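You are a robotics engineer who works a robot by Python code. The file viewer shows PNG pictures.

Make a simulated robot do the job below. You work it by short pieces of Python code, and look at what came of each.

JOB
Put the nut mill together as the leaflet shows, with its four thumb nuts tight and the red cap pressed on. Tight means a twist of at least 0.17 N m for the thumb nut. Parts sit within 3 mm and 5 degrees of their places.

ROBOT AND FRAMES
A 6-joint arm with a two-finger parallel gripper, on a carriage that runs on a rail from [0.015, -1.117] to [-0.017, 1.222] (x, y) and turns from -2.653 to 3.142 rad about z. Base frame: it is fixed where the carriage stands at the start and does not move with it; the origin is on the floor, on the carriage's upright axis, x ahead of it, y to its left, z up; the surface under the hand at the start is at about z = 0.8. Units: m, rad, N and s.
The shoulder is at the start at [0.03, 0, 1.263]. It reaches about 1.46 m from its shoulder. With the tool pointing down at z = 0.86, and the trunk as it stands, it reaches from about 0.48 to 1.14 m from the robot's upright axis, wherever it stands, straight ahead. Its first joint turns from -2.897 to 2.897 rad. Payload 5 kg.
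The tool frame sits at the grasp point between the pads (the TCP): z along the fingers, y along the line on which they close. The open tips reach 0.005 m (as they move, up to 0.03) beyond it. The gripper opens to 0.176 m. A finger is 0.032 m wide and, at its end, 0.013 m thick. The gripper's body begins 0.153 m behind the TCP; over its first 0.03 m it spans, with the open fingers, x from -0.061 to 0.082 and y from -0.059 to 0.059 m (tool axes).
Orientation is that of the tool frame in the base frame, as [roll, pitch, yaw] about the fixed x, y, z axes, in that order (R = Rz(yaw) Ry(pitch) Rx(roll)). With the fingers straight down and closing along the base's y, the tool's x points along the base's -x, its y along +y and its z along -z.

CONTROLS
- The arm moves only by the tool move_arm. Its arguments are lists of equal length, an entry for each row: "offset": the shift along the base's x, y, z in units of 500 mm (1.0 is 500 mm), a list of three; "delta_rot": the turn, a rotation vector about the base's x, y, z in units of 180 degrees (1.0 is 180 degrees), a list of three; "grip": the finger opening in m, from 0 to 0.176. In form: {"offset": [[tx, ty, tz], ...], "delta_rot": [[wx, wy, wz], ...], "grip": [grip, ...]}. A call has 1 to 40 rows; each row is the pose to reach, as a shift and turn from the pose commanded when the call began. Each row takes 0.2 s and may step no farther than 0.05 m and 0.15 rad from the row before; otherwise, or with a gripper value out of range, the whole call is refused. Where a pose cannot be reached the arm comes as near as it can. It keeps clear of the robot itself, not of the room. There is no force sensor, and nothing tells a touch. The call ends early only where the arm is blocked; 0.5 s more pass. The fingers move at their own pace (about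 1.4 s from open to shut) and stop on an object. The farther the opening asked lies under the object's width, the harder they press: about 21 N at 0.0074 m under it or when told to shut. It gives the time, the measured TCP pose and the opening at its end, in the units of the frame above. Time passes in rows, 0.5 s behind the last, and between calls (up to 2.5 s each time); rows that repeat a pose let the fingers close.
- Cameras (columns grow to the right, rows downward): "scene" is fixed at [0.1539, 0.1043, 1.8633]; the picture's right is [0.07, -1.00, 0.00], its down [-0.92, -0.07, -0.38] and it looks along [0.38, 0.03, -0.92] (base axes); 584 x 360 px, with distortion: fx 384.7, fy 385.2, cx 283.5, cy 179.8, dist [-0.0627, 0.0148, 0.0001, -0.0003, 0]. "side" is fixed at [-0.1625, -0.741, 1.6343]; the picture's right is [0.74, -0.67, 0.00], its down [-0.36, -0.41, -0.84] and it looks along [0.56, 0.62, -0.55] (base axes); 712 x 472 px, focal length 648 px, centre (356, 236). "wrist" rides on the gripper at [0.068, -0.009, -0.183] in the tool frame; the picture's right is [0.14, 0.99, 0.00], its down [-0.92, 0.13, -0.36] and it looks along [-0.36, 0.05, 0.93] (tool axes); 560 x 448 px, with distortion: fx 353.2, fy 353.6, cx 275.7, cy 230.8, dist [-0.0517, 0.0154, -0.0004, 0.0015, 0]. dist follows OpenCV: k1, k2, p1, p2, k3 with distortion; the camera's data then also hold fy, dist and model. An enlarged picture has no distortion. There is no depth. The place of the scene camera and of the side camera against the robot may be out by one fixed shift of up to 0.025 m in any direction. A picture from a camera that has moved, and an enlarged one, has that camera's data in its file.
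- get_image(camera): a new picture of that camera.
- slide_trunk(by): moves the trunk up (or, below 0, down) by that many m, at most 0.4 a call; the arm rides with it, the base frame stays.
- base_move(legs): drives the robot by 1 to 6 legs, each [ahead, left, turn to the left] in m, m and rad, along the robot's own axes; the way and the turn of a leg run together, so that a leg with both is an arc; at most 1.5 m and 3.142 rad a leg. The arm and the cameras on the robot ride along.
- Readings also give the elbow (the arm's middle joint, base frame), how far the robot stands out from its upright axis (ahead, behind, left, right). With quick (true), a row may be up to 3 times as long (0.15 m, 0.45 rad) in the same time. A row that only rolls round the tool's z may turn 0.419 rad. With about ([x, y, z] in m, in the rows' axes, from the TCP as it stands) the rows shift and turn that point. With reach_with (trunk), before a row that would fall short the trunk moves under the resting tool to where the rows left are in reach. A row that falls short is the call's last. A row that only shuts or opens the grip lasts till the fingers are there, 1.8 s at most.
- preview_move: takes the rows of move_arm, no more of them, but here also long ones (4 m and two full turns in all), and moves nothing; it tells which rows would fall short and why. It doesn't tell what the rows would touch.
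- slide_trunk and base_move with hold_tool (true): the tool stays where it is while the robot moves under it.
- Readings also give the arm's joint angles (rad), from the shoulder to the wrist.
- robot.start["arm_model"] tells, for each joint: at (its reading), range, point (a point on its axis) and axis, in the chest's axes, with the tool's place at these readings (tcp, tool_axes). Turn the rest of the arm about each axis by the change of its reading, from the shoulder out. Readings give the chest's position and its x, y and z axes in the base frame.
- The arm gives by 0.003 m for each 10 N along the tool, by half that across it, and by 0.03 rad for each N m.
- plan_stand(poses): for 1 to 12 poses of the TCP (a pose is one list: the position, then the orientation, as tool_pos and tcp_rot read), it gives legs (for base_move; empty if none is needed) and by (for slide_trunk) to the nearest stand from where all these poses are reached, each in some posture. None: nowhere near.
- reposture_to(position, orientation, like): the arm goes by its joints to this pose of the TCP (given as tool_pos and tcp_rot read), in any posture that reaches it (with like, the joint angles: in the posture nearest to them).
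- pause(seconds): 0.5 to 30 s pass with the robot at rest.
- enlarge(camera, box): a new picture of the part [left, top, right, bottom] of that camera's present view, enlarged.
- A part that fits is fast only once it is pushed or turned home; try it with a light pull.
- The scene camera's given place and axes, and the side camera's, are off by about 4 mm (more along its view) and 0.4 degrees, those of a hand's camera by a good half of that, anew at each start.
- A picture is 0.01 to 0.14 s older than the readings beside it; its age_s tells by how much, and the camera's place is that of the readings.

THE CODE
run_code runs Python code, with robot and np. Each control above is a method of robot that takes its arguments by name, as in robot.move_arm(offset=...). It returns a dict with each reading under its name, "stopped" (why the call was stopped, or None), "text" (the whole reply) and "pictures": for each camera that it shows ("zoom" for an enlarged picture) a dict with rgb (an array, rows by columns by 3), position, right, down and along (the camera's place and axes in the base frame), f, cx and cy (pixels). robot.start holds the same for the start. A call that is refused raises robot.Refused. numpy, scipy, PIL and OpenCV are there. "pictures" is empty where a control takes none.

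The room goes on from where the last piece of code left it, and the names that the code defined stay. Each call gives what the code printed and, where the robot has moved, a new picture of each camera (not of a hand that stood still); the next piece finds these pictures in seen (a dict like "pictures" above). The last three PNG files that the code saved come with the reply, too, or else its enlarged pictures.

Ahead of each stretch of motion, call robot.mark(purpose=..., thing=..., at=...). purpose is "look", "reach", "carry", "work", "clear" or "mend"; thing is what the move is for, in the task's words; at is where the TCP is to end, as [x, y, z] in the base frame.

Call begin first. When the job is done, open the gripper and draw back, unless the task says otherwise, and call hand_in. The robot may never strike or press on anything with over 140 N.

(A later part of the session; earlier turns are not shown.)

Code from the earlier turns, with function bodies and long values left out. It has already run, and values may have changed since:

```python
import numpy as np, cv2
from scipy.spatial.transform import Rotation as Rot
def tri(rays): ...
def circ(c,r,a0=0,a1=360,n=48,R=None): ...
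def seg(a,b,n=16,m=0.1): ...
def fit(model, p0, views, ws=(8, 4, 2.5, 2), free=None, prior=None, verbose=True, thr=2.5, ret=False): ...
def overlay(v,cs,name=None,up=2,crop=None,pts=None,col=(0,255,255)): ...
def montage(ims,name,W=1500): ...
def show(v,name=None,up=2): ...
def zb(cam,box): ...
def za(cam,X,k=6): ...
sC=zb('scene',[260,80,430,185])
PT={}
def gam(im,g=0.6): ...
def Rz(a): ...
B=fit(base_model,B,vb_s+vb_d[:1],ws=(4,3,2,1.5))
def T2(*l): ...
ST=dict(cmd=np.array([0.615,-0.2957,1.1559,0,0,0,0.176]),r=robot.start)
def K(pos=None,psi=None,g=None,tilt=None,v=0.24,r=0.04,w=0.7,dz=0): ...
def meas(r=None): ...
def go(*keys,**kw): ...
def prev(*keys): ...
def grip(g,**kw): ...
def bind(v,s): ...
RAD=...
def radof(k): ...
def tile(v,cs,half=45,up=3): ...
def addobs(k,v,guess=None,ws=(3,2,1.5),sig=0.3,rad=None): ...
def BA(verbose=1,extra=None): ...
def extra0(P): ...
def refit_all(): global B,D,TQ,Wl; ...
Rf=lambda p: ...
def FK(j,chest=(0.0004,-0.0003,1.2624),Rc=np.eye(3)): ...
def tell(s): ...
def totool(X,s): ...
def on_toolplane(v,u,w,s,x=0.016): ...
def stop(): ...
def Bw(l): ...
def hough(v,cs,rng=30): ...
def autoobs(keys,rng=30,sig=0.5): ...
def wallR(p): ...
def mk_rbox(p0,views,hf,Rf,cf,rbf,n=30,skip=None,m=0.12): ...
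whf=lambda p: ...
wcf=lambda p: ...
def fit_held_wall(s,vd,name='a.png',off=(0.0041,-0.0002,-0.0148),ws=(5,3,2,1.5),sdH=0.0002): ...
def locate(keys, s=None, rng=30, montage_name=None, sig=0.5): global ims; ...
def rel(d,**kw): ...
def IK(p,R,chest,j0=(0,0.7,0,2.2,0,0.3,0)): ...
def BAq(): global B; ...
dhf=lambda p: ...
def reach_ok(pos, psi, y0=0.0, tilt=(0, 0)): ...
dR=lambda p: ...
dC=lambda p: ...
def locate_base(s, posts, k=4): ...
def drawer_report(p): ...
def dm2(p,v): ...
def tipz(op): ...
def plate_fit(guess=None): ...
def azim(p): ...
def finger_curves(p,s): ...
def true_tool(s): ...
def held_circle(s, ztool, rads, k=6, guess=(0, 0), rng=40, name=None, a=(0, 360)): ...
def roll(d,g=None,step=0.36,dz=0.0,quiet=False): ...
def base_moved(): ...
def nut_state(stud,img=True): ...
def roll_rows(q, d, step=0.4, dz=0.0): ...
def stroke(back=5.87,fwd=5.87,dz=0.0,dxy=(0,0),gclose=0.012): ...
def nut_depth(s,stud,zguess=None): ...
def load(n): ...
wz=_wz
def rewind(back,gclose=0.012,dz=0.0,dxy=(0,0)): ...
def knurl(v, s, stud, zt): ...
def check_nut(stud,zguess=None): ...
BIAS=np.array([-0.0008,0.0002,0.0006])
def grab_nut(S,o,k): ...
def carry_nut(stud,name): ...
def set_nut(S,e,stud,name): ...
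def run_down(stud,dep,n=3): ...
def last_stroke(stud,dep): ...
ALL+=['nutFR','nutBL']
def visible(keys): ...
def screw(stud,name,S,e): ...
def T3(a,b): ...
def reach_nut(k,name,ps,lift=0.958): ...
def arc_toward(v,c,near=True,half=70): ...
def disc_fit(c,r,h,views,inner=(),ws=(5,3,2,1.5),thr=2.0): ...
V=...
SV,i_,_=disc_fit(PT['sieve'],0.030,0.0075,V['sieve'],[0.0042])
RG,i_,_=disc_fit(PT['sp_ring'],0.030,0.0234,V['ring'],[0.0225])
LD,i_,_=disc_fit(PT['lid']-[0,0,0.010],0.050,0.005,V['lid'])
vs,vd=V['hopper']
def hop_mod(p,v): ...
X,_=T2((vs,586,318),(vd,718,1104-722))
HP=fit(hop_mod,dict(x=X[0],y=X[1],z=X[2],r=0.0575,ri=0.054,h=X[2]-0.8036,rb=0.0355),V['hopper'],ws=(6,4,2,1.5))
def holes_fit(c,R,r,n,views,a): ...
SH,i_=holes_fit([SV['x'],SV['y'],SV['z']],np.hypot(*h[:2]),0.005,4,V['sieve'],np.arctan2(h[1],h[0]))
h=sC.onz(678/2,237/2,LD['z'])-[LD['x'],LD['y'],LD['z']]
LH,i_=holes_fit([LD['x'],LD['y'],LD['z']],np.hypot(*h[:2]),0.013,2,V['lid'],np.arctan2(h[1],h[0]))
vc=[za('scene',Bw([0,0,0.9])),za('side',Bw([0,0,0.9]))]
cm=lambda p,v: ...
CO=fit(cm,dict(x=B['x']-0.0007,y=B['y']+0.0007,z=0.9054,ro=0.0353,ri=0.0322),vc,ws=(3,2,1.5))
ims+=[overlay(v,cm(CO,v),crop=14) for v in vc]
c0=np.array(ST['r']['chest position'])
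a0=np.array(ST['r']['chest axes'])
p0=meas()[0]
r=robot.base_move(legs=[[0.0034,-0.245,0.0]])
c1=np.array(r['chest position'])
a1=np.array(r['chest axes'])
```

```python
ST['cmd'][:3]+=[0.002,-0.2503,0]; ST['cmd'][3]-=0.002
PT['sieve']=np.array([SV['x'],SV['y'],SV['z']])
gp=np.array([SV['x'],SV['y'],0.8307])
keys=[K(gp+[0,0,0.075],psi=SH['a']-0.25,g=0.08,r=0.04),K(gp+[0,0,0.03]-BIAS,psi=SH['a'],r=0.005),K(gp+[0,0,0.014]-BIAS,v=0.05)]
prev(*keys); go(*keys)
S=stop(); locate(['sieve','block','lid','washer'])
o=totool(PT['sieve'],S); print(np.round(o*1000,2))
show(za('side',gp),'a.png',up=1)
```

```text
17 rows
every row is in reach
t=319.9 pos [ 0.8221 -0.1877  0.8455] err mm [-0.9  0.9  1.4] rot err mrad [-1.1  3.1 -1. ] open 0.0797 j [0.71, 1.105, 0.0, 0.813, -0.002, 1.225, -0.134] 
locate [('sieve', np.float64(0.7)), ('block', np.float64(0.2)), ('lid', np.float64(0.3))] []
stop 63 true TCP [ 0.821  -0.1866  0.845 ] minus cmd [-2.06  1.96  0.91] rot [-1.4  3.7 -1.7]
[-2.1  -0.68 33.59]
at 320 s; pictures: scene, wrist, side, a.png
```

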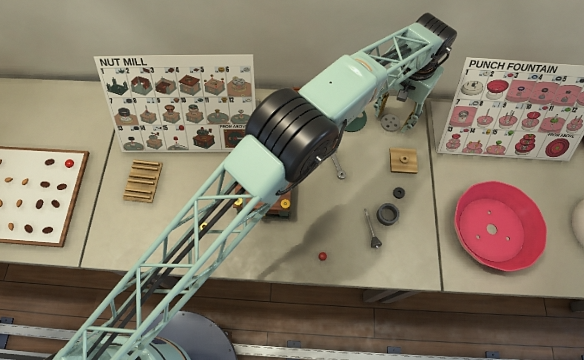

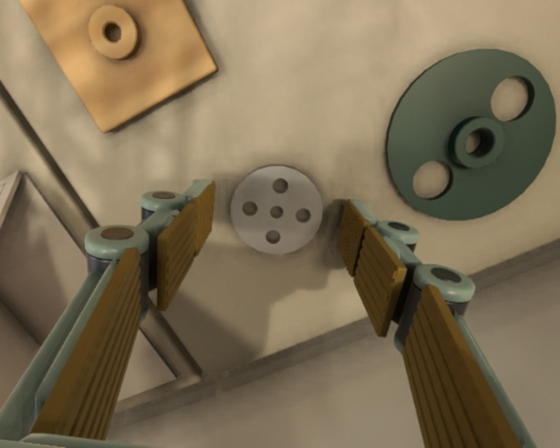

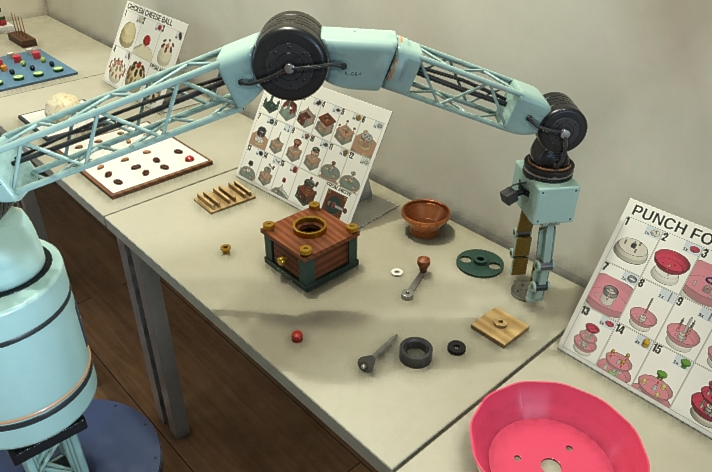

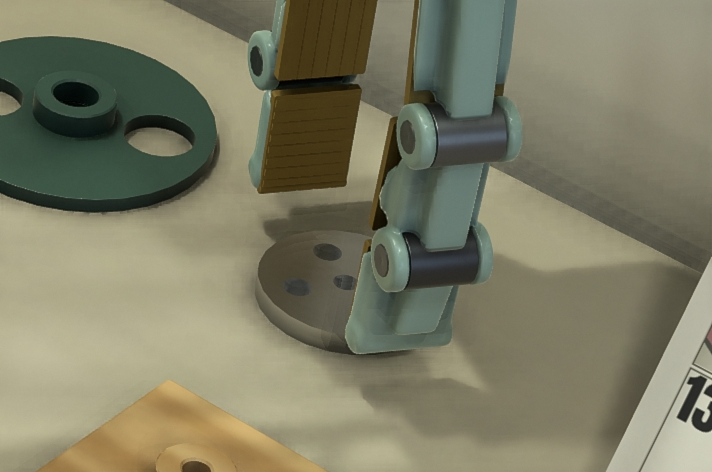

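```python
def descend_grip(S,o,z,gpre,gclose,gain=0.7,v=0.04):
    pT,RT=true_tool(S); c=RT@[o[0]*gain,o[1]*gain,0]
    go(rel([c[0],c[1],z-pT[2]],g=gpre,v=v)); grip(gclose)
descend_grip(S,o,0.8306,0.072,0.049)
S=stop(); S['loaded']=True; locate(['block','lid'])
pT,RT=true_tool(S); zt=pT[2]-SV['z']
p,im=held_circle(S,zt,[0.0042,0.0298],k=3.5); print(zt)
montage([im,show(za('side',gp),up=1)],'a.png')
```

```text
t=321.0 pos [ 0.824  -0.1894  0.8313] err mm [-0.   0.4  1.6] rot err mrad [-1.6  2.3 -1. ] open 0.0722 j [0.71, 1.119, 0.0, 0.812, -0.003, 1.215, -0.134] 
t=321.8 pos [ 0.824  -0.1894  0.8313] err mm [-0.   0.4  1.6] rot err mrad [-3.3  3.3 -1. ] open 0.0599 j [0.71, 1.119, 0.0, 0.812, -0.003, 1.213, -0.134] 
locate [('block', np.float64(0.0)), ('lid', np.float64(0.0))] []
stop 64 true TCP [ 0.8223 -0.1887  0.8312] minus cmd [-1.77  1.07  1.53] rot [-1.9  4.6 -2. ]
held {'x': 0.27, 'y': -0.13, 'r0': 4.32, 'r1': 29.95}
0.019812044729124012
at 322 s; pictures: scene, wrist, side, a.png
```

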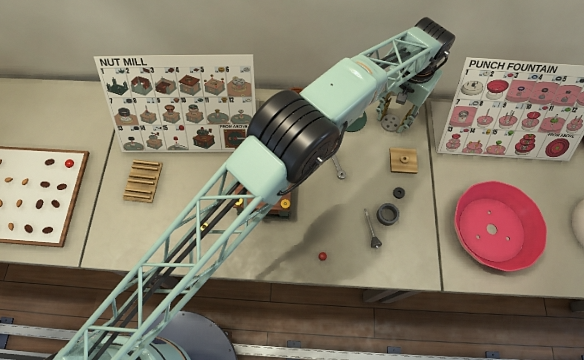

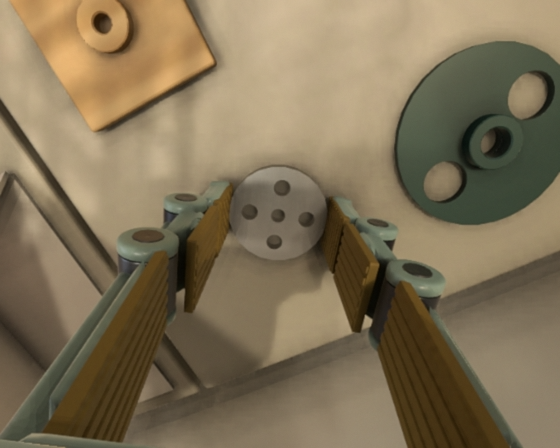

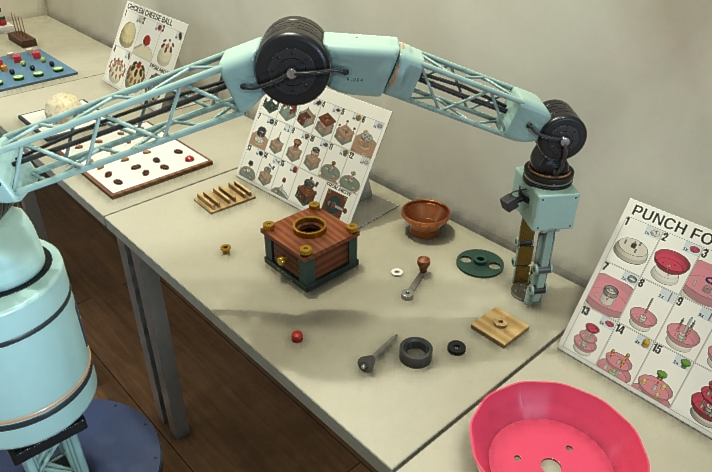

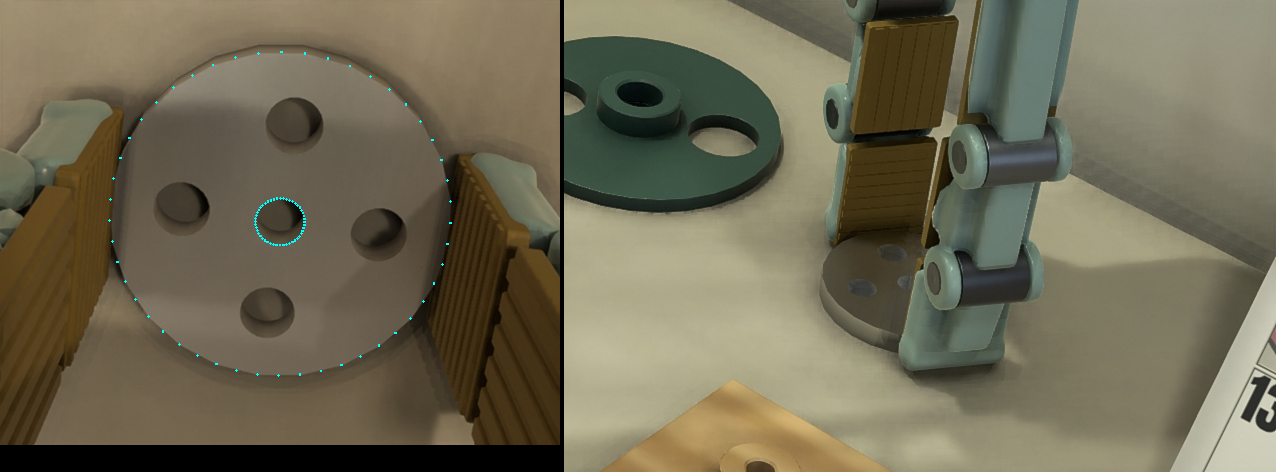

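```python
BIAS=np.array([-0.0013,0.0009,0.0008])
CEN=np.array([CO['x'],CO['y'],CO['z']])
tgt=np.array([CEN[0],CEN[1],0.9365])-BIAS
robot.mark(purpose='carry',thing='sieve disc',at=[CEN[0],CEN[1],0.93])
go(K(dz=0.125,r=0.06,v=0.2),K([tgt[0],tgt[1],0.958],psi=B['yaw'],r=0.018,v=0.2),K(tgt+[0,0,0.005],v=0.06,r=0.002),K(tgt,v=0.015))
S=stop(); S['loaded']=True; locate(visible(['nutFL','nutFR','nutBL','nutBR','bush','washer']))
p,im=held_circle(S,zt,[0.0042,0.0298],k=3.5); pT,RT=true_tool(S)
print('disc bottom - collar top',np.round((pT+RT@[p['x'],p['y'],zt+0.008]-CEN)*1000,2))
vd=za('side',CEN)
montage([im,show(vd,up=1)],'a.png')
```

```text
t=325.9 pos [0.5547 0.1858 0.9359] err mm [-2.   0.5  0.2] rot err mrad [ 0.6 -1.   2.4] open 0.0599 j [0.538, 0.415, 0.0, 2.089, 0.003, 0.637, -0.559] 
locate [('nutFL', np.float64(3.5)), ('nutFR', np.float64(0.3)), ('bush', np.float64(0.3)), ('washer', np.float64(0.2))] []
stop 65 true TCP [0.553  0.187  0.9361] minus cmd [-3.69  1.66  0.36] rot [ 2.7 -0.3  2.3]
held {'x': 0.27, 'y': -0.11, 'r0': 4.27, 'r1': 29.97}
disc bottom - collar top [-2.65  0.72  2.5 ]
at 326 s; pictures: scene, wrist, side, a.png
```

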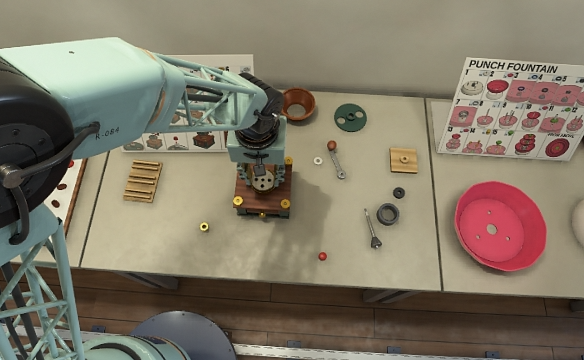

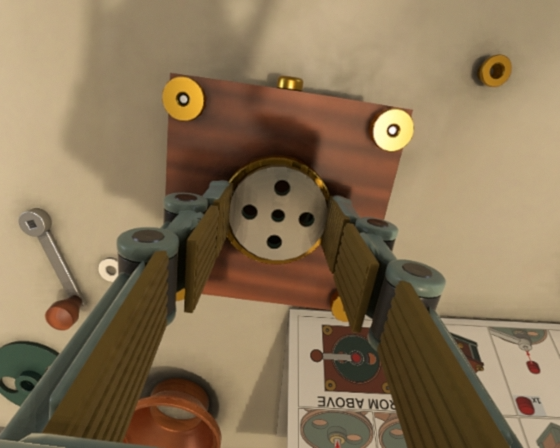

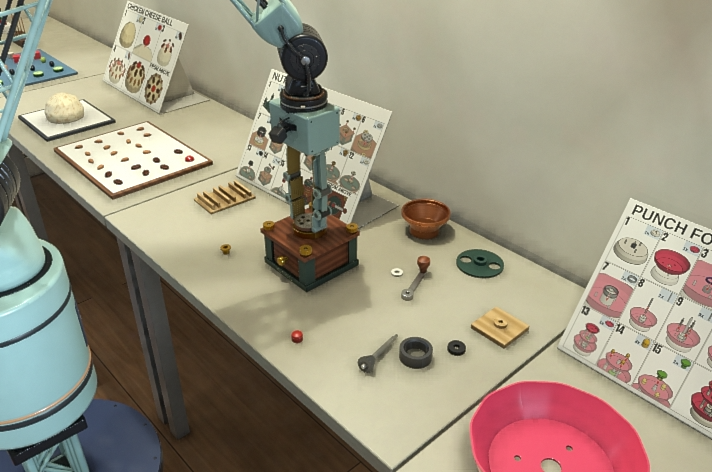

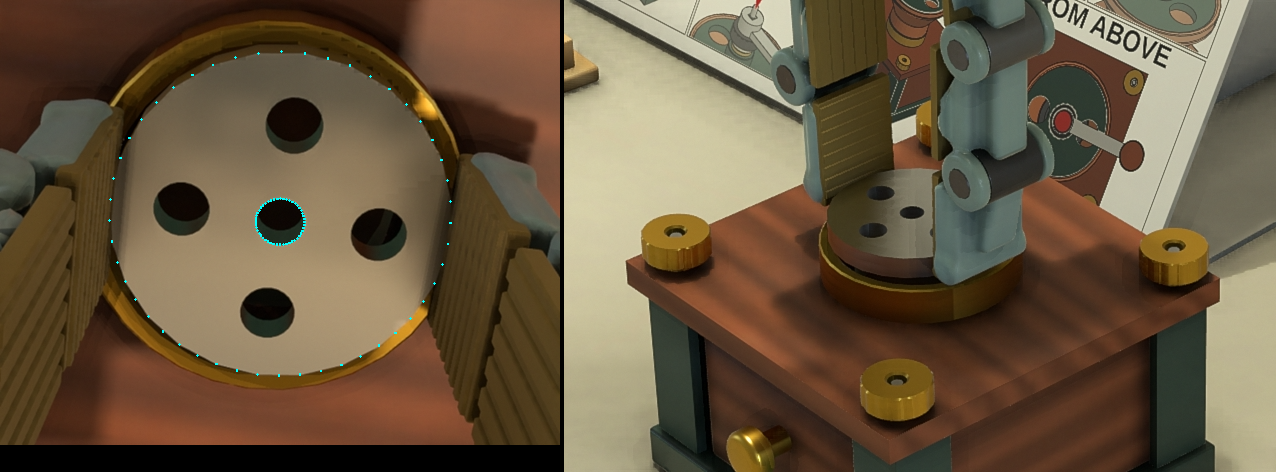

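```python
def tri_circle(X,rads,views=None,rng=10,ws=(3,2,1.5),arcs=None,thr=2.0,name=None):
    views=views or [za('scene',X),za('side',X)]
    mod=lambda p,v:[circ([p['x'],p['y'],p['z']],p['r%d'%i],*((arcs or {}).get((v.cam,i),(0,360))),n=40) for i in range(len(rads))]
    p=dict(x=X[0],y=X[1],z=X[2],**{'r%d'%i:r for i,r in enumerate(rads)})
    Y,e=tri([v.ray(*(v.proj(X)+hough(v,mod(p,v),rng))) for v in views]); p.update(x=Y[0],y=Y[1],z=Y[2])
    p=fit(mod,p,views,ws=ws,thr=thr,verbose=False); print('tri',{k:round(x,5) for k,x in p.items()},np.round(e,4))
    return np.array([p['x'],p['y'],p['z']]),[overlay(v,mod(p,v),crop=20) for v in views]
ims_=[]
X,i_=tri_circle(pT+RT@[p['x'],p['y'],zt],[0.0042],rng=4); ims_+=i_; print(np.round((X-[0,0,0.008]-CEN)*1000,2))
for k in ('nutFL','nutFR','nutBR'):
    X,i_=tri_circle(PT[k],[0.0041,0.0119],rng=3); print(k,np.round((X-PT[k])*1000,2)); ims_+=i_
montage(ims_,'a.png')
```

```text
tri {'x': 0.55241, 'y': 0.18677, 'z': 0.9163, 'r0': 0.00418} [0.0002 0.0002]
[-3.    0.56  2.56]
tri {'x': 0.49344, 'y': 0.2475, 'z': 0.90441, 'r0': 0.00401, 'r1': 0.01187} [0. 0.]
nutFL [0.32 0.41 0.  ]
tri {'x': 0.49458, 'y': 0.12243, 'z': 0.90457, 'r0': 0.004, 'r1': 0.01188} [0.0001 0.0001]
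nutFR [-0.17  0.3   0.12]
tri {'x': 0.61962, 'y': 0.1237, 'z': 0.90431, 'r0': 0.00404, 'r1': 0.01191} [0.0001 0.0001]
nutBR [-0.11 -0.08 -0.15]
at 326 s; pictures: a.png
```

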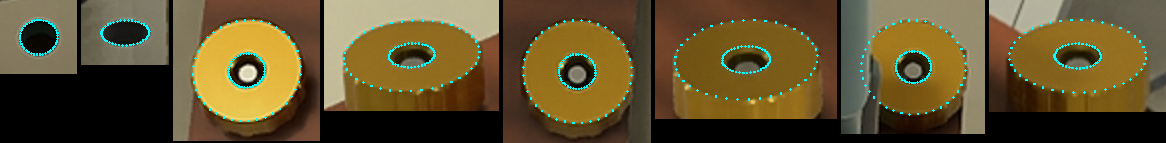

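```python
PT['nutFL']+=[0.00032,0.00041,0]; PT['nutFR']+=[-0.00017,0.0003,0]; PT['nutBR']+=[-0.00011,-0.00008,0]; PT['nutBL']+=[0.00038,0.00003,0]
B['yaw']-=0.003; B['x']+=0.0001; B['y']+=0.00017; RB=Rz(B['yaw'])
c=np.array([0.0025,-0.0004,0])
go(rel(c+[0,0,-0.0008],v=0.015,r=0.0008),rel(c+[0,0,-0.0058],v=0.012))
X,i_=tri_circle(np.array([CEN[0],CEN[1],0.9106]),[0.0042],rng=5); print(np.round((X-[0,0,0.008]-CEN)*1000,2))
S=stop(); pT,RT=true_tool(S)
montage([show(wz(CEN,3.5),up=1),show(za('side',CEN),up=1)],'a.png')
```

```text
t=326.8 pos [0.5598 0.1879 0.9319] err mm [0.6 3.  2. ] rot err mrad [ 0.6 -1.   2.4] open 0.0599 j [0.536, 0.424, 0.0, 2.086, 0.002, 0.63, -0.555] 
tri {'x': 0.55624, 'y': 0.18661, 'z': 0.91157, 'r0': 0.00419} [0. 0.]
[ 0.83  0.4  -2.18]
at 327 s; pictures: scene, wrist, side, a.png
```

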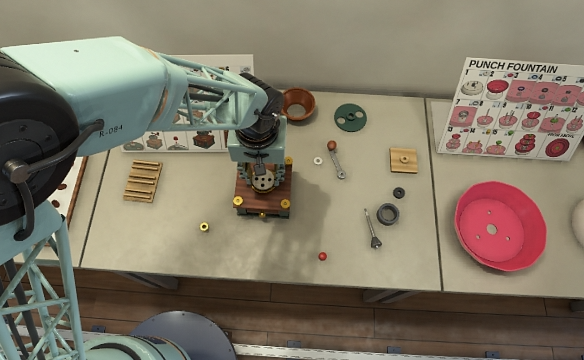

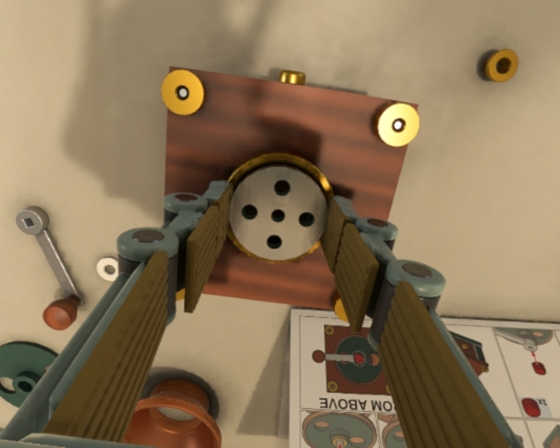

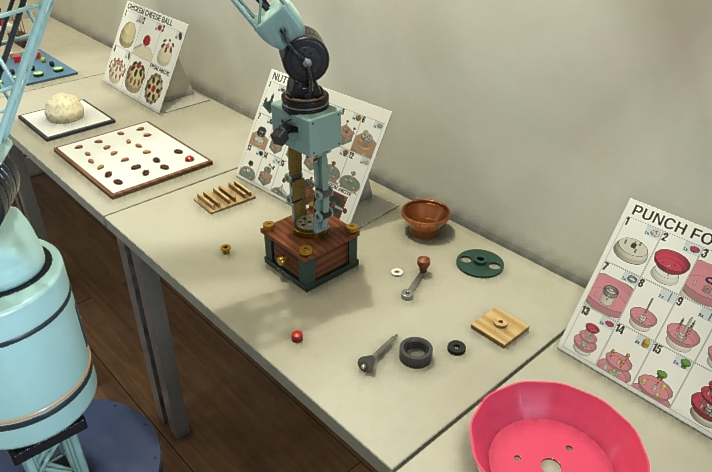

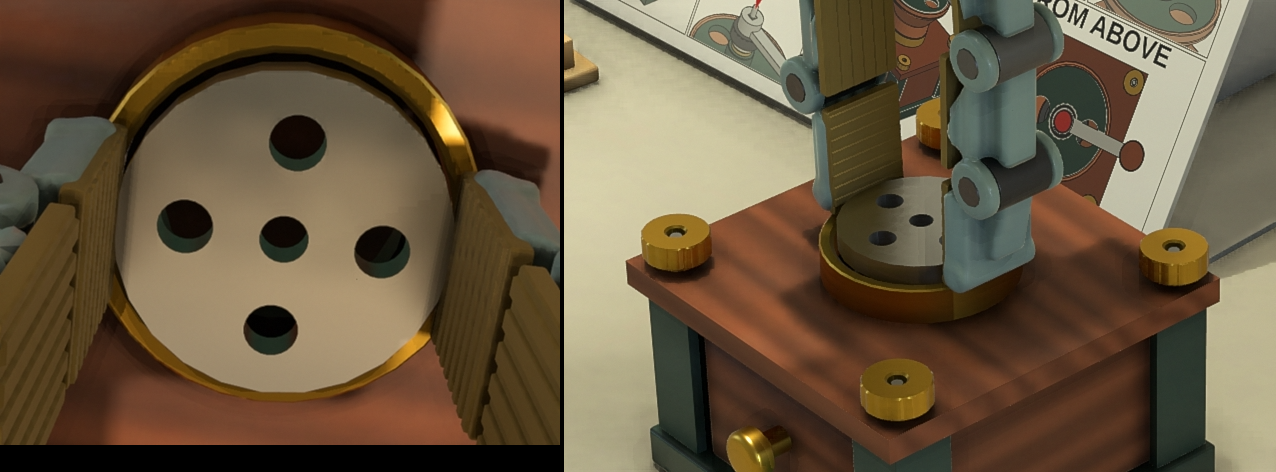

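```python
go(rel([-0.0007,-0.0003,-0.001],v=0.01))
robot.mark(purpose='clear',thing='sieve disc',at=(ST['cmd'][:3]+[0,0,0.03]).tolist())
grip(0.068)
X,i_=tri_circle(np.array([CEN[0],CEN[1],0.8997]),[0.0042],rng=5); print(np.round((X-[0,0,0.008]-CEN)*1000,2))
S=stop()
montage([show(wz(CEN,3.5),up=1),show(za('side',CEN),up=1)],'a.png')
```

```text
t=327.3 pos [0.5599 0.1875 0.9318] err mm [1.4 2.9 2.9] rot err mrad [-0.6 -1.   2.4] open 0.0599 j [0.536, 0.426, 0.0, 2.086, 0.002, 0.632, -0.557] 
t=328.0 pos [0.5574 0.185  0.9302] err mm [-1.1  0.4  1.3] rot err mrad [ 0.6 -1.   2.4] open 0.0677 j [0.538, 0.426, 0.0, 2.086, 0.002, 0.632, -0.557] 
tri {'x': 0.55622, 'y': 0.18605, 'z': 0.89955, 'r0': 0.00417} [0. 0.]
[  0.81  -0.16 -14.2 ]
at 328 s; pictures: scene, wrist, side, a.png
```

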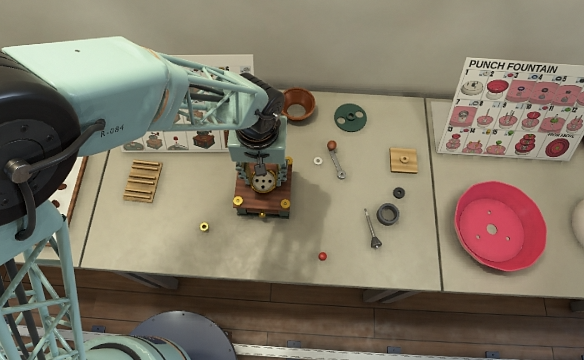

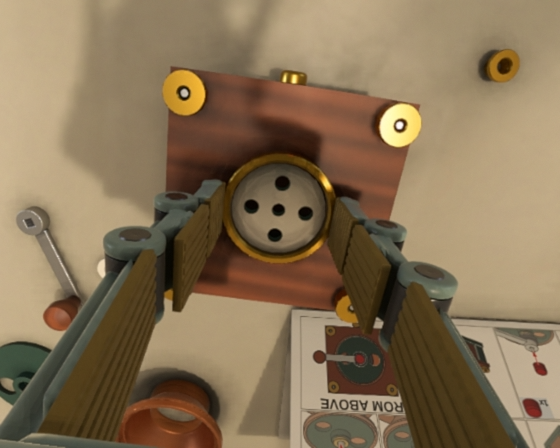

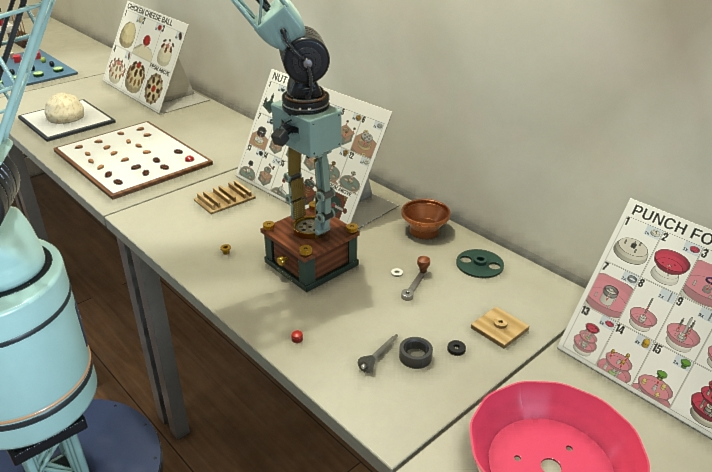

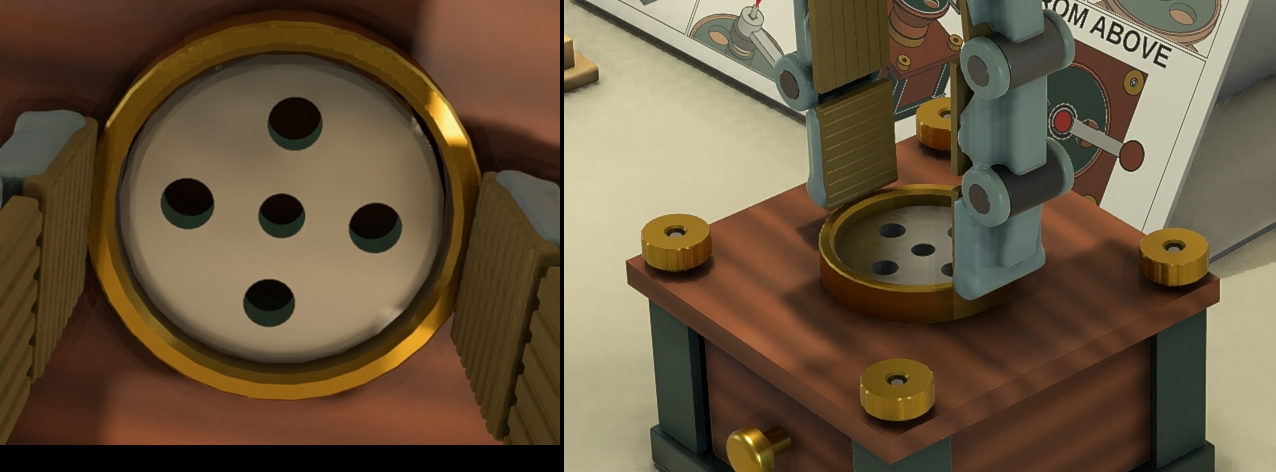

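```python
PT['sieve']=X.copy(); ALL.remove('sieve')
PT['burr']=np.array([RG['x'],RG['y'],RG['z']]); RAD['burr']=0.02286
gp=np.array([RG['x'],RG['y'],0.8037+0.0125+0.0237])
robot.mark(purpose='reach',thing='burr ring',at=gp.tolist())
go(K(dz=0.03,r=0.02),K(gp+[0,0,0.105],psi=-0.8,g=0.078,r=0.05),K(gp+[0,0,0.035]-BIAS,psi=-0.9,r=0.005),K(gp+[0,0,0.018]-BIAS,v=0.05))
S=stop(); locate(['burr','spacer','washer','nutFR'])
o=totool(PT['burr'],S); print(np.round(o*1000,2))
if np.abs(o[:2]).max()<0.004:
    descend_grip(S,o,gp[2],0.07,0.048)
    S=stop(); S['loaded']=True; locate(['spacer','washer','nutFR']); pT,RT=true_tool(S); zt=pT[2]-RG['z']; print(zt)
    p,im=held_circle(S,zt,[0.02286,0.0293],k=3.5)
    montage([im,show(za('side',gp),up=1)],'a.png')
```

```text
t=331.0 pos [ 0.5147 -0.1684  0.8577] err mm [-1.4  1.2  0.6] rot err mrad [-3.8  1.6  2.4] open 0.0775 j [0.935, 0.74, 0.0, 1.623, -0.003, 0.778, -0.038] 
locate [('burr', np.float64(0.1)), ('spacer', np.float64(0.1))] []
stop 68 true TCP [ 0.514  -0.1675  0.8572] minus cmd [-2.12  2.14  0.08] rot [-1.3  2.5  2.4]
[-1.5  -0.05 29.61]
t=332.1 pos [ 0.5156 -0.1686  0.8412] err mm [-1.2  1.9  1.4] rot err mrad [-3.8  1.6  2.4] open 0.0704 j [0.935, 0.757, 0.0, 1.627, -0.003, 0.756, -0.038] 
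t=332.9 pos [ 0.5156 -0.1687  0.8411] err mm [-1.2  1.8  1.3] rot err mrad [-2.6  0.   2.4] open 0.0578 j [0.937, 0.757, 0.0, 1.628, -0.003, 0.756, -0.04] 
locate [('spacer', np.float64(0.0))] []
stop 69 true TCP [ 0.5142 -0.1684  0.8406] minus cmd [-2.6   2.04  0.82] rot [-1.3  0.9  2.4]
0.013084903391680447
held {'x': -0.49, 'y': -0.13, 'r0': 22.88, 'r1': 29.33}
at 333 s; pictures: scene, wrist, side, a.png
```

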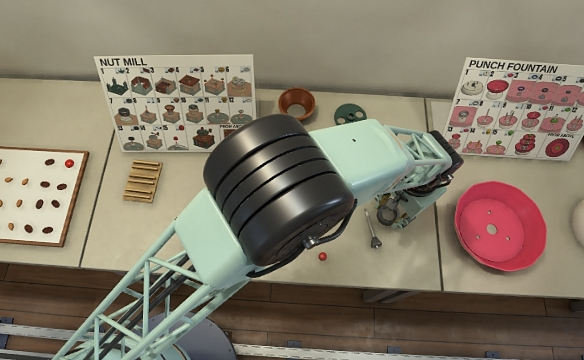

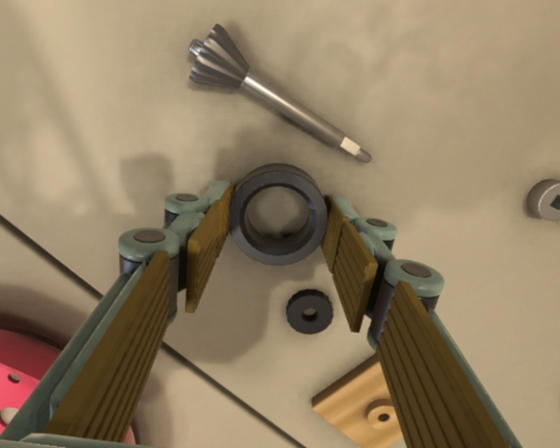

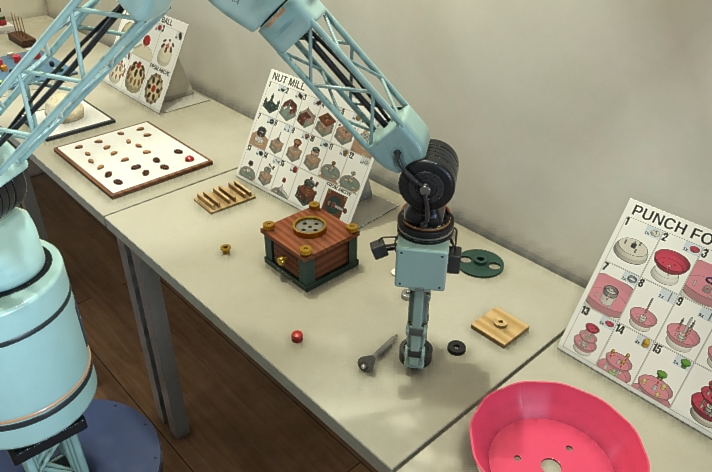

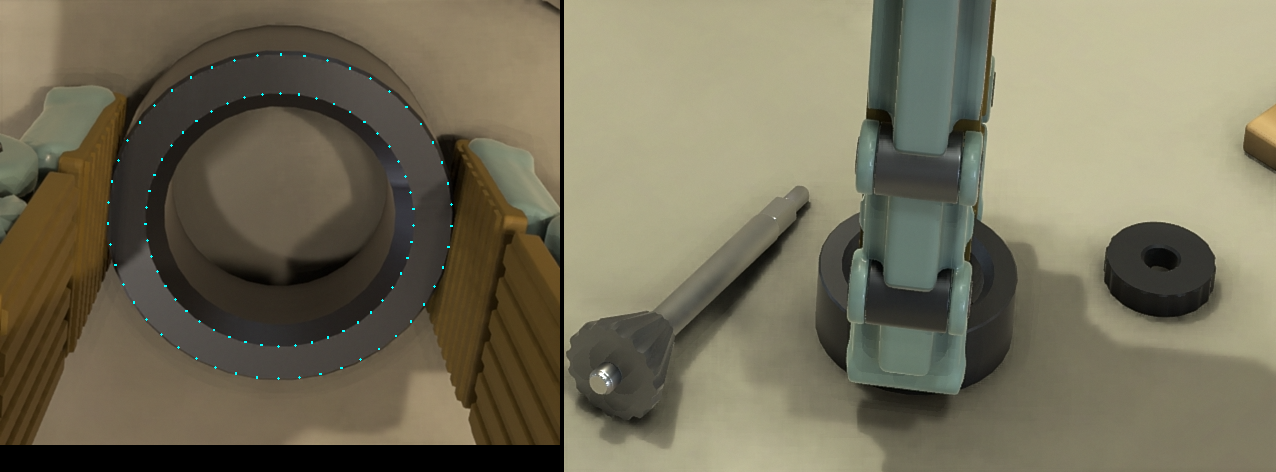

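```python
locate(['spacer','burr','block'])
spw=[wz(PT['sp_cone base'],5),wz(PT['sp_sq end'],6),wz((PT['sp_cone base']+PT['sp_tip'])/2,2.6)]
BIAS=np.array([-0.0022,0.0015,0.0007])
tgt=np.array([CEN[0],CEN[1],CEN[2]+0.003+zt+0.024])-BIAS
robot.mark(purpose='carry',thing='burr ring',at=[CEN[0],CEN[1],0.937])
go(K(dz=0.125,r=0.06),K([tgt[0],tgt[1],0.968],psi=B['yaw'],r=0.018),K(tgt+[0,0,0.005],v=0.06,r=0.002),K(tgt,v=0.015))
S=stop(); S['loaded']=True; locate(visible(['nutFL','nutFR','bush','washer']))
p,im=held_circle(S,zt,[0.02286,0.0293],k=3.5); pT,RT=true_tool(S)
e=pT+RT@[p['x'],p['y'],zt+0.024]-CEN; print('ring bottom - collar top',np.round(e*1000,2))
montage([im,show(za('side',CEN),up=1)],'a.png')
montage([gam(show(v,up=1),0.8) for v in spw],'b.png',1800)
```

```text
locate [('spacer', np.float64(1.8)), ('burr', np.float64(0.4)), ('block', np.float64(0.1))] []
stop 69 true TCP [ 0.5148 -0.1684  0.8401] minus cmd [-2.02  2.09  0.29] rot [-1.5  1.6  0.8]
t=336.3 pos [0.5573 0.1848 0.9466] err mm [-0.3  0.1  1.5] rot err mrad [-0.6 -2.   0.4] open 0.0578 j [0.538, 0.405, 0.0, 2.077, 0.002, 0.658, -0.552] 
locate [('nutFL', np.float64(0.4)), ('nutFR', np.float64(0.5)), ('bush', np.float64(0.5)), ('washer', np.float64(0.3))] []
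stop 70 true TCP [0.5559 0.1859 0.9462] minus cmd [-1.67  1.23  1.04] rot [-1.4 -1.8 -0.1]
held {'x': -0.51, 'y': -0.13, 'r0': 22.89, 'r1': 29.53}
ring bottom - collar top [ 1.11 -0.44  3.34]
at 336 s; pictures: scene, wrist, side, a.png, b.png
```

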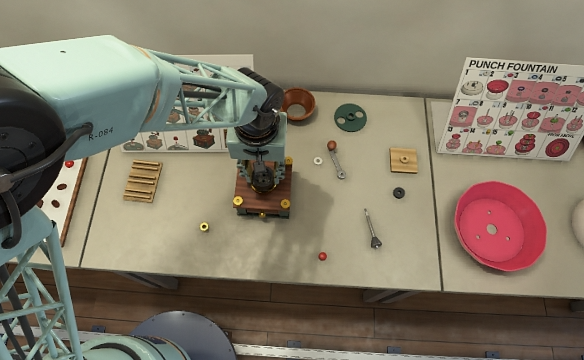

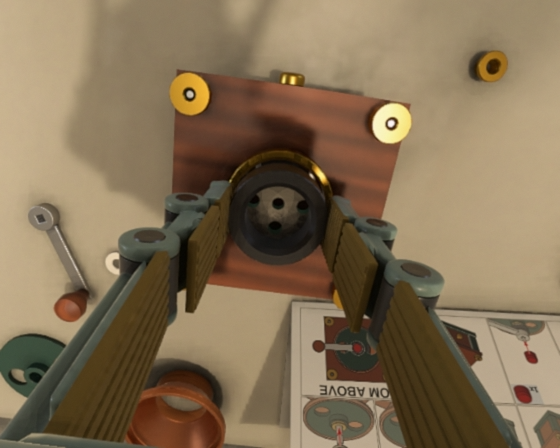

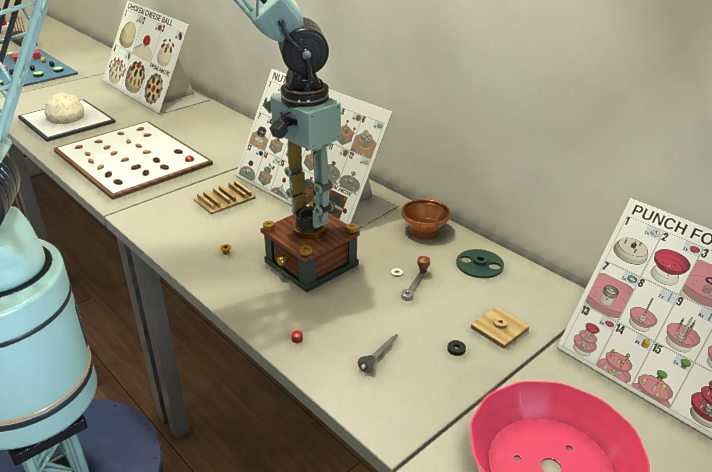

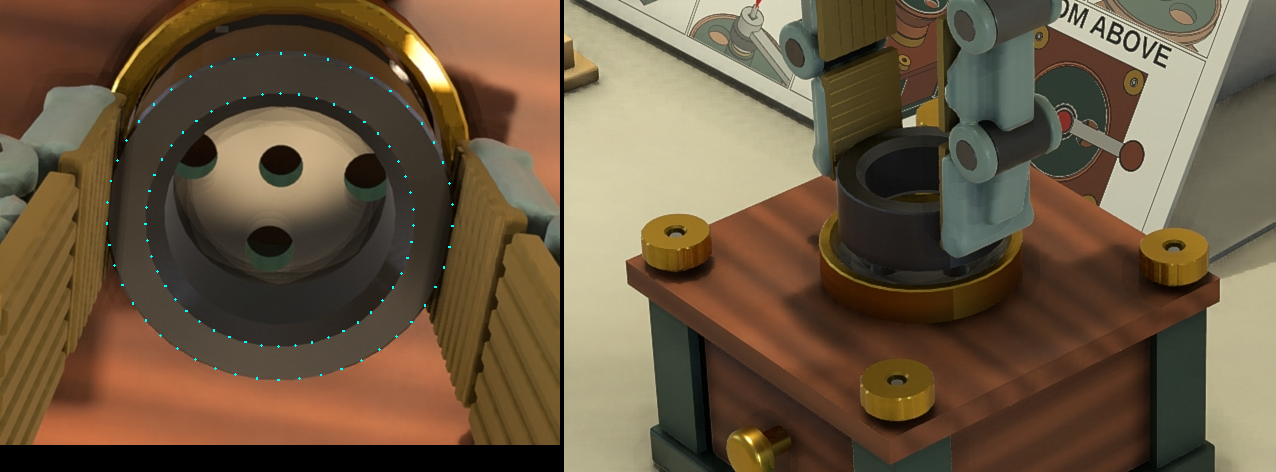

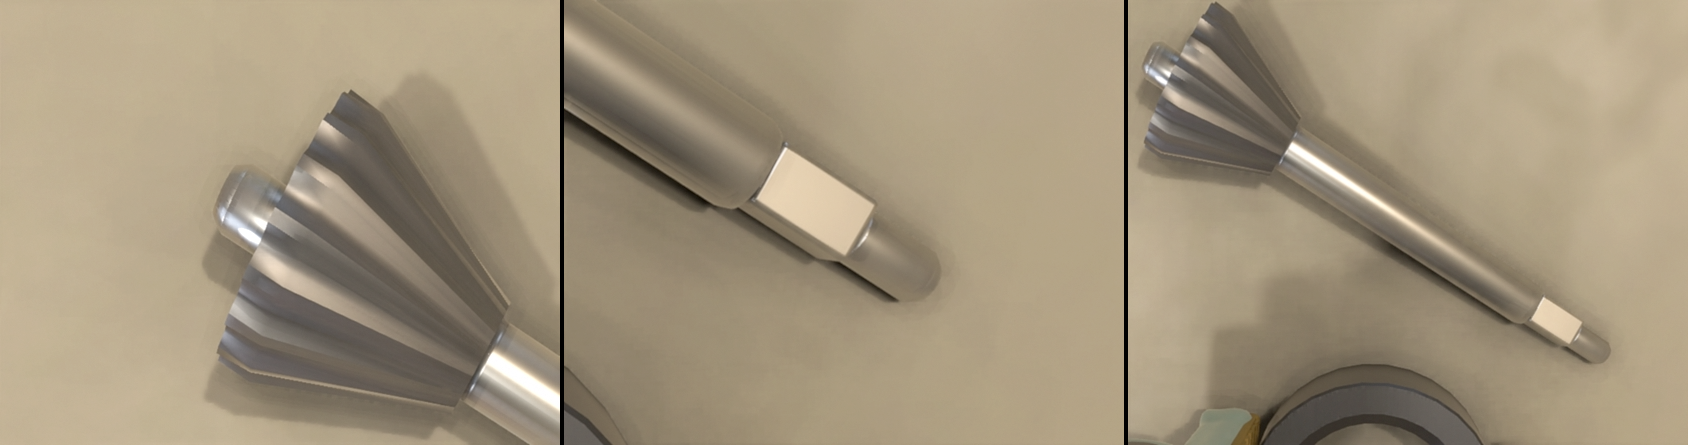

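```python
c=np.array([-0.0007,0.0003,0])
go(rel(c+[0,0,-0.0015],v=0.015,r=0.001),rel(c+[0,0,-0.0098],v=0.015))
X,i_=tri_circle(np.array([CEN[0],CEN[1],0.9236]),[0.02286],rng=5); print(np.round((X-CEN)*1000,2))
if X[2]<0.9245:
    robot.mark(purpose='clear',thing='burr ring',at=(ST['cmd'][:3]+[0,0,0.03]).tolist())
    grip(0.068)
    X,i_=tri_circle(np.array([CEN[0],CEN[1],0.9236]),[0.02286],rng=5); print(np.round((X-CEN)*1000,2)); PT['burr']=X
montage(i_,'a.png')
```

```text
t=337.6 pos [0.5561 0.1858 0.9373] err mm [-0.8  0.8  2. ] rot err mrad [-0.6 -2.   0.4] open 0.0578 j [0.538, 0.415, 0.0, 2.086, 0.002, 0.637, -0.552] 
tri {'x': 0.55514, 'y': 0.18569, 'z': 0.92379, 'r0': 0.02288} [0.0001 0.0001]
[-0.27 -0.52 18.04]
t=338.4 pos [0.556  0.1858 0.9373] err mm [-0.9  0.8  2. ] rot err mrad [-0.6 -2.   0.4] open 0.0676 j [0.538, 0.415, 0.0, 2.086, 0.0, 0.637, -0.552] 
tri {'x': 0.55504, 'y': 0.18563, 'z': 0.92387, 'r0': 0.02283} [0.0001 0.0001]
[-0.37 -0.58 18.12]
at 338 s; pictures: scene, wrist, side, a.png
```

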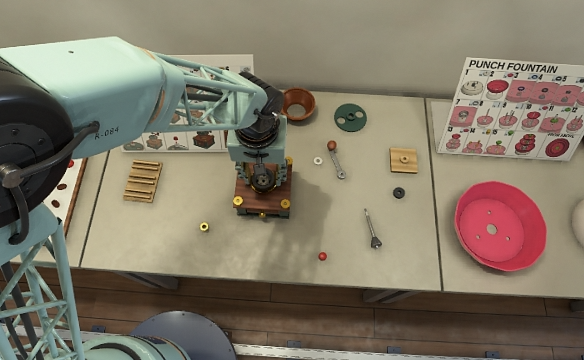

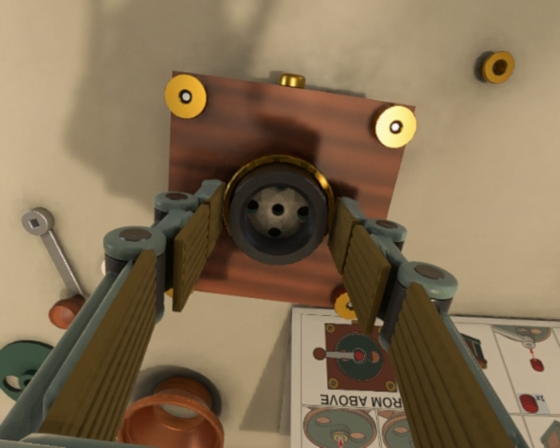

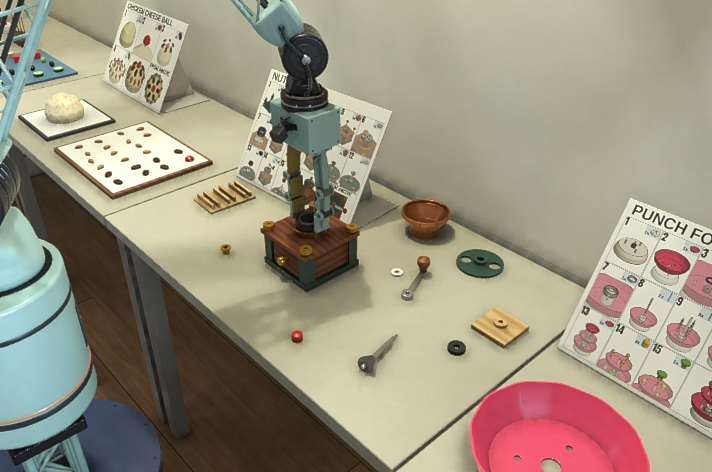

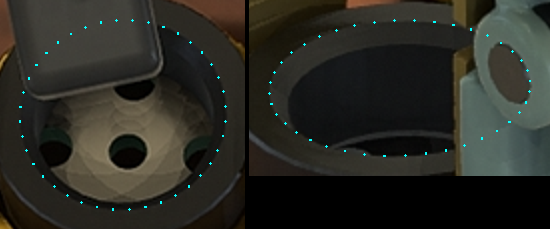

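```python
def sp_frame(p):
    # columns: two across axes (square faces), axis
    R=Rot.from_rotvec([p['rx'],p['ry'],p['rz']]).as_matrix()@p['R0']@Rz(p['phi']); return np.array([p['x'],p['y'],p['z']]),R
def sil(o,u,s0,s1,r0,r1,P,n=12,m=0.1):
    a=o+u*s0; b=o+u*s1; w=np.cross(u,(a+b)/2-P); w/=np.linalg.norm(w)
    return [seg(a+sg*w*r0,b+sg*w*r1,n,m) for sg in (1,-1)]
def sp_model(p,v,parts=('pin','shaft','sq','tip','base','ends')):
    o,R=sp_frame(p); u=R[:,2]; P=v.pose()[0]; out=[]
    if 'pin' in parts: out+=sil(o,u,-p['lp']+0.0012,-0.001,p['rp'],p['rp'],P,5)
    if 'shaft' in parts: out+=sil(o,u,0.026,p['s1']-0.001,p['rs'],p['rs'],P,24,0.03)
    if 'tip' in parts: out+=sil(o,u,p['s2']+0.002,p['s3']-0.002,p['rt'],p['rt'],P,6)
    if 'sq' in parts:
        h=p['h']; Pl=R.T@(P-o); V_=VIS.setdefault((id(v),'sq'),[(a,b) for a in (1,-1) for b in (1,-1) if a*Pl[0]>h or b*Pl[1]>h])
        for a,b in V_: out.append(seg(o+R@[a*h,b*h,p['s1']+0.001],o+R@[a*h,b*h,p['s2']-0.0005],8))
    return out
VIS={}
u0=PT['sp_tip']-PT['sp_pin end']; u0/=np.linalg.norm(u0); yy=np.cross([0,0,1.],u0); yy/=np.linalg.norm(yy); xx=np.cross(yy,u0)
SP=dict(x=PT['sp_cone base'][0],y=PT['sp_cone base'][1],z=PT['sp_cone base'][2],rx=0.,ry=0.,rz=0.,R0=np.stack([xx,yy,u0],1),phi=0.0,lp=0.0072,rp=0.0036,rs=0.0047,s1=0.090,s2=0.102,s3=0.113,rt=0.0028,h=0.0031)
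sp_s=za('scene',[0.47,-0.122,0.815]); sp_d=za('side',[0.46,-0.125,0.815])
vv=[sp_s,sp_d,spw[1],spw[2]]
m1=lambda p,v:sp_model(p,v,('shaft','tip')+(('pin',) if v.cam=='wrist' else ()))
o0=np.array([SP['x'],SP['y'],SP['z']])
SP=fit(m1,SP,vv,ws=(6,4,2.5,1.5),free=['y','z','ry','rz','rs','rt','rp'])
ims=[overlay(v,sp_model(SP,v),up=2,crop=40) for v in (spw[1],spw[0])]
for v in (sp_s,sp_d):
    o,R=sp_frame(SP); im=overlay(v,sp_model(SP,v),up=8); u_,w_=v.proj(o+R[:,2]*0.098)*8; ims.append(gam(im.crop([u_-330,w_-330,u_+330,w_+330]),0.8))
montage(ims,'a.png',1700)
```

```text
{'y': -0.13441, 'z': 0.81937, 'ry': -0.00339, 'rz': 0.00071, 'rs': 0.005, 'rt': 0.00303, 'rp': 0.00383} med|r| 0.20 n=203
at 338 s; pictures: a.png
```

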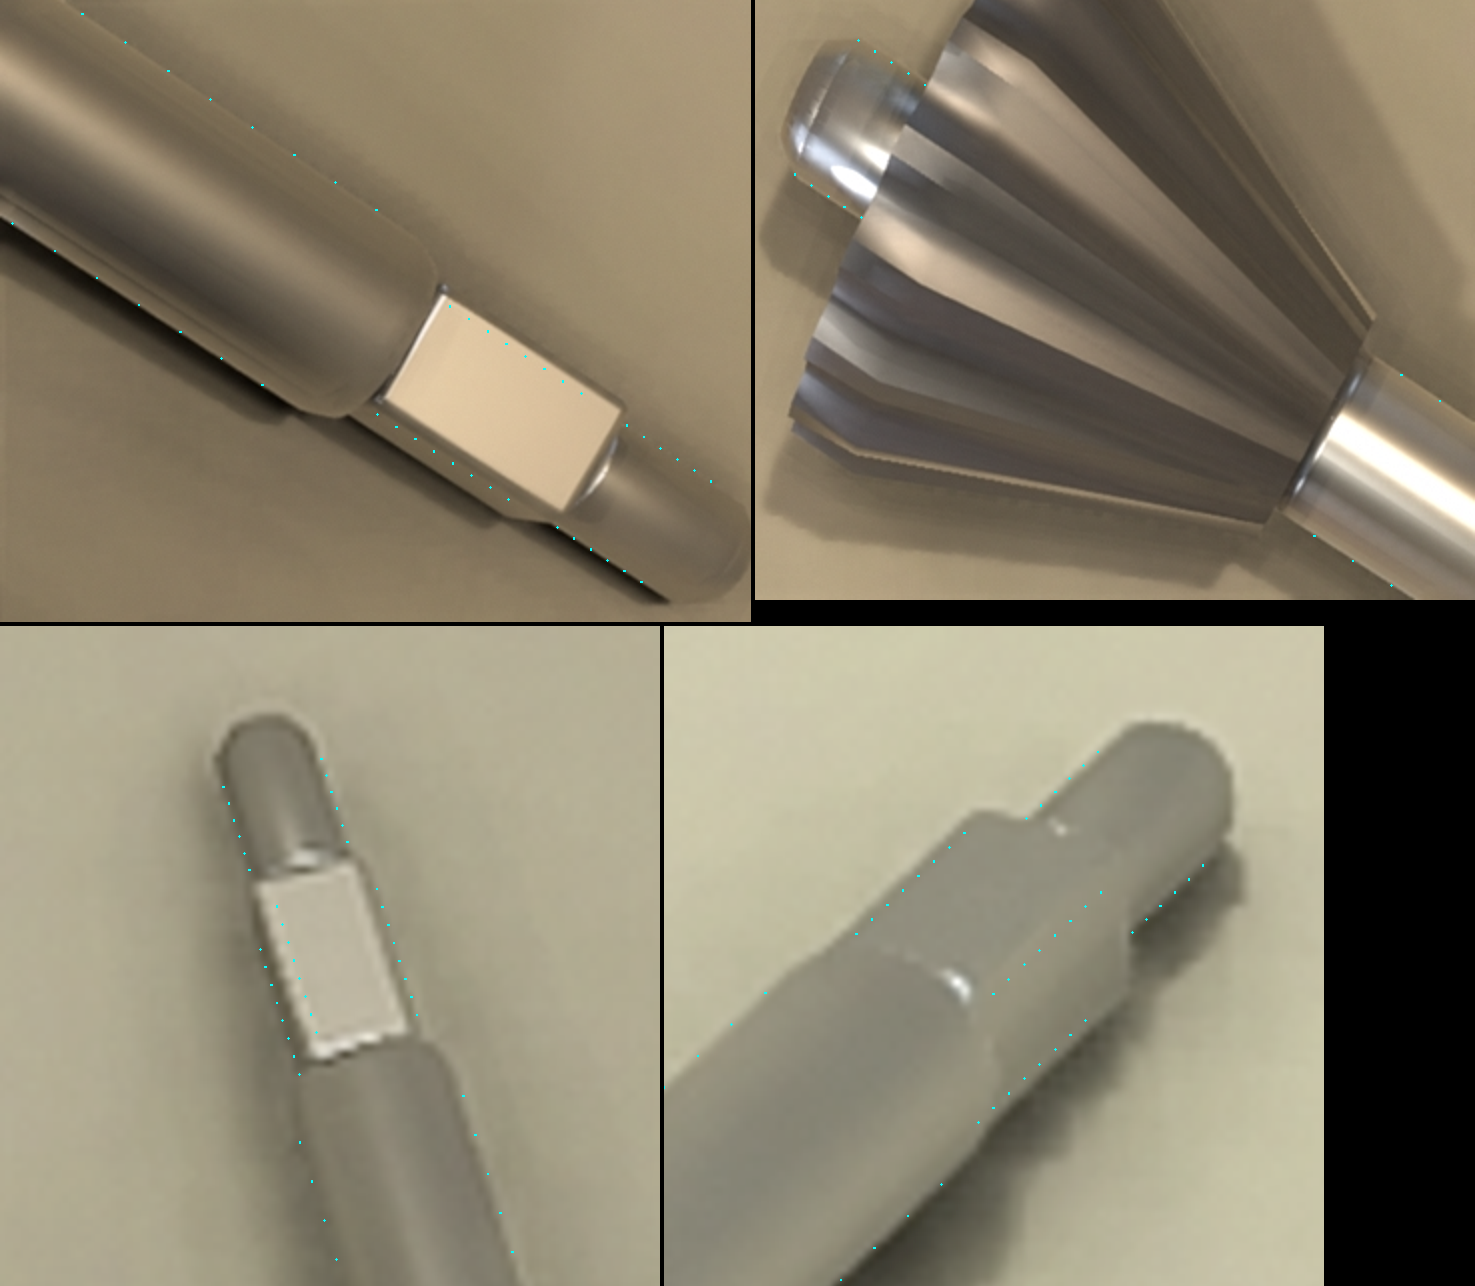

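```python
def face(p,v):
    o,R=sp_frame(p); h=p['h']; b=p['hb']; f=lambda y,s:o+R@[-h,y,s]
    return [seg(f(b,p['s1']),f(b,p['s2']),14),seg(f(-b,p['s1']),f(-b,p['s2']),14),seg(f(-b,p['s2']),f(b,p['s2']),8),seg(f(-b,p['s1']),f(b,p['s1']),8)]
SP.update(h=0.0034,hb=0.003,phi=-0.2)
for ph in (-0.2,0.2):
    SP['phi']=ph; print(ph,hough(spw[1],face(SP,spw[1]),12),hough(sp_s,face(SP,sp_s),5))
SP['phi']=-0.2
q=fit(face,SP,[spw[1],sp_s],ws=(6,4,2,1.5),free=['phi','hb','s1','s2','h'],prior={'h':(0.0034,0.00005)}); print(np.degrees(q['phi']))
SP=q
o,R=sp_frame(SP); print(o,R[:,2],np.degrees(np.arctan2(R[1,2],R[0,2])),np.degrees(np.arcsin(R[2,2])))
# ends along the axis, from the wrist pictures
def s_of(v,u_,w_,r=0.0):
    P,d=v.ray(u_,w_); A=np.stack([R[:,2],-d],1); t=np.linalg.lstsq(A,P-o,rcond=None)[0]; return t[0]
print('pin end',s_of(spw[0],222,190),'base edge',s_of(spw[0],351,92),s_of(spw[0],218,352),'cone top',s_of(spw[0],510,305),s_of(spw[0],456,406),'tip',s_of(spw[1],936-564,287))
montage([overlay(spw[1],face(SP,spw[1]),up=2,crop=60)],'a.png')
```

```text
-0.2 [11.  8.] [-1. -1.]
0.2 [12. -8.] [-4.  0.]
{'phi': -0.26324, 'hb': 0.00299, 's1': 0.09102, 's2': 0.10254, 'h': 0.00236} med|r| 0.10 n=74
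-15.082653098022416
[ 0.4211 -0.1344  0.8194] [ 0.9609  0.252  -0.1146] 14.695874267263502 -6.577997612509462
pin end -0.007147998947147946 base edge 0.00041206697169706905 -0.00027841078621868216 cone top 0.025168054230938527 0.025164048884168205 tip 0.1147878977767178
at 338 s; pictures: a.png
```

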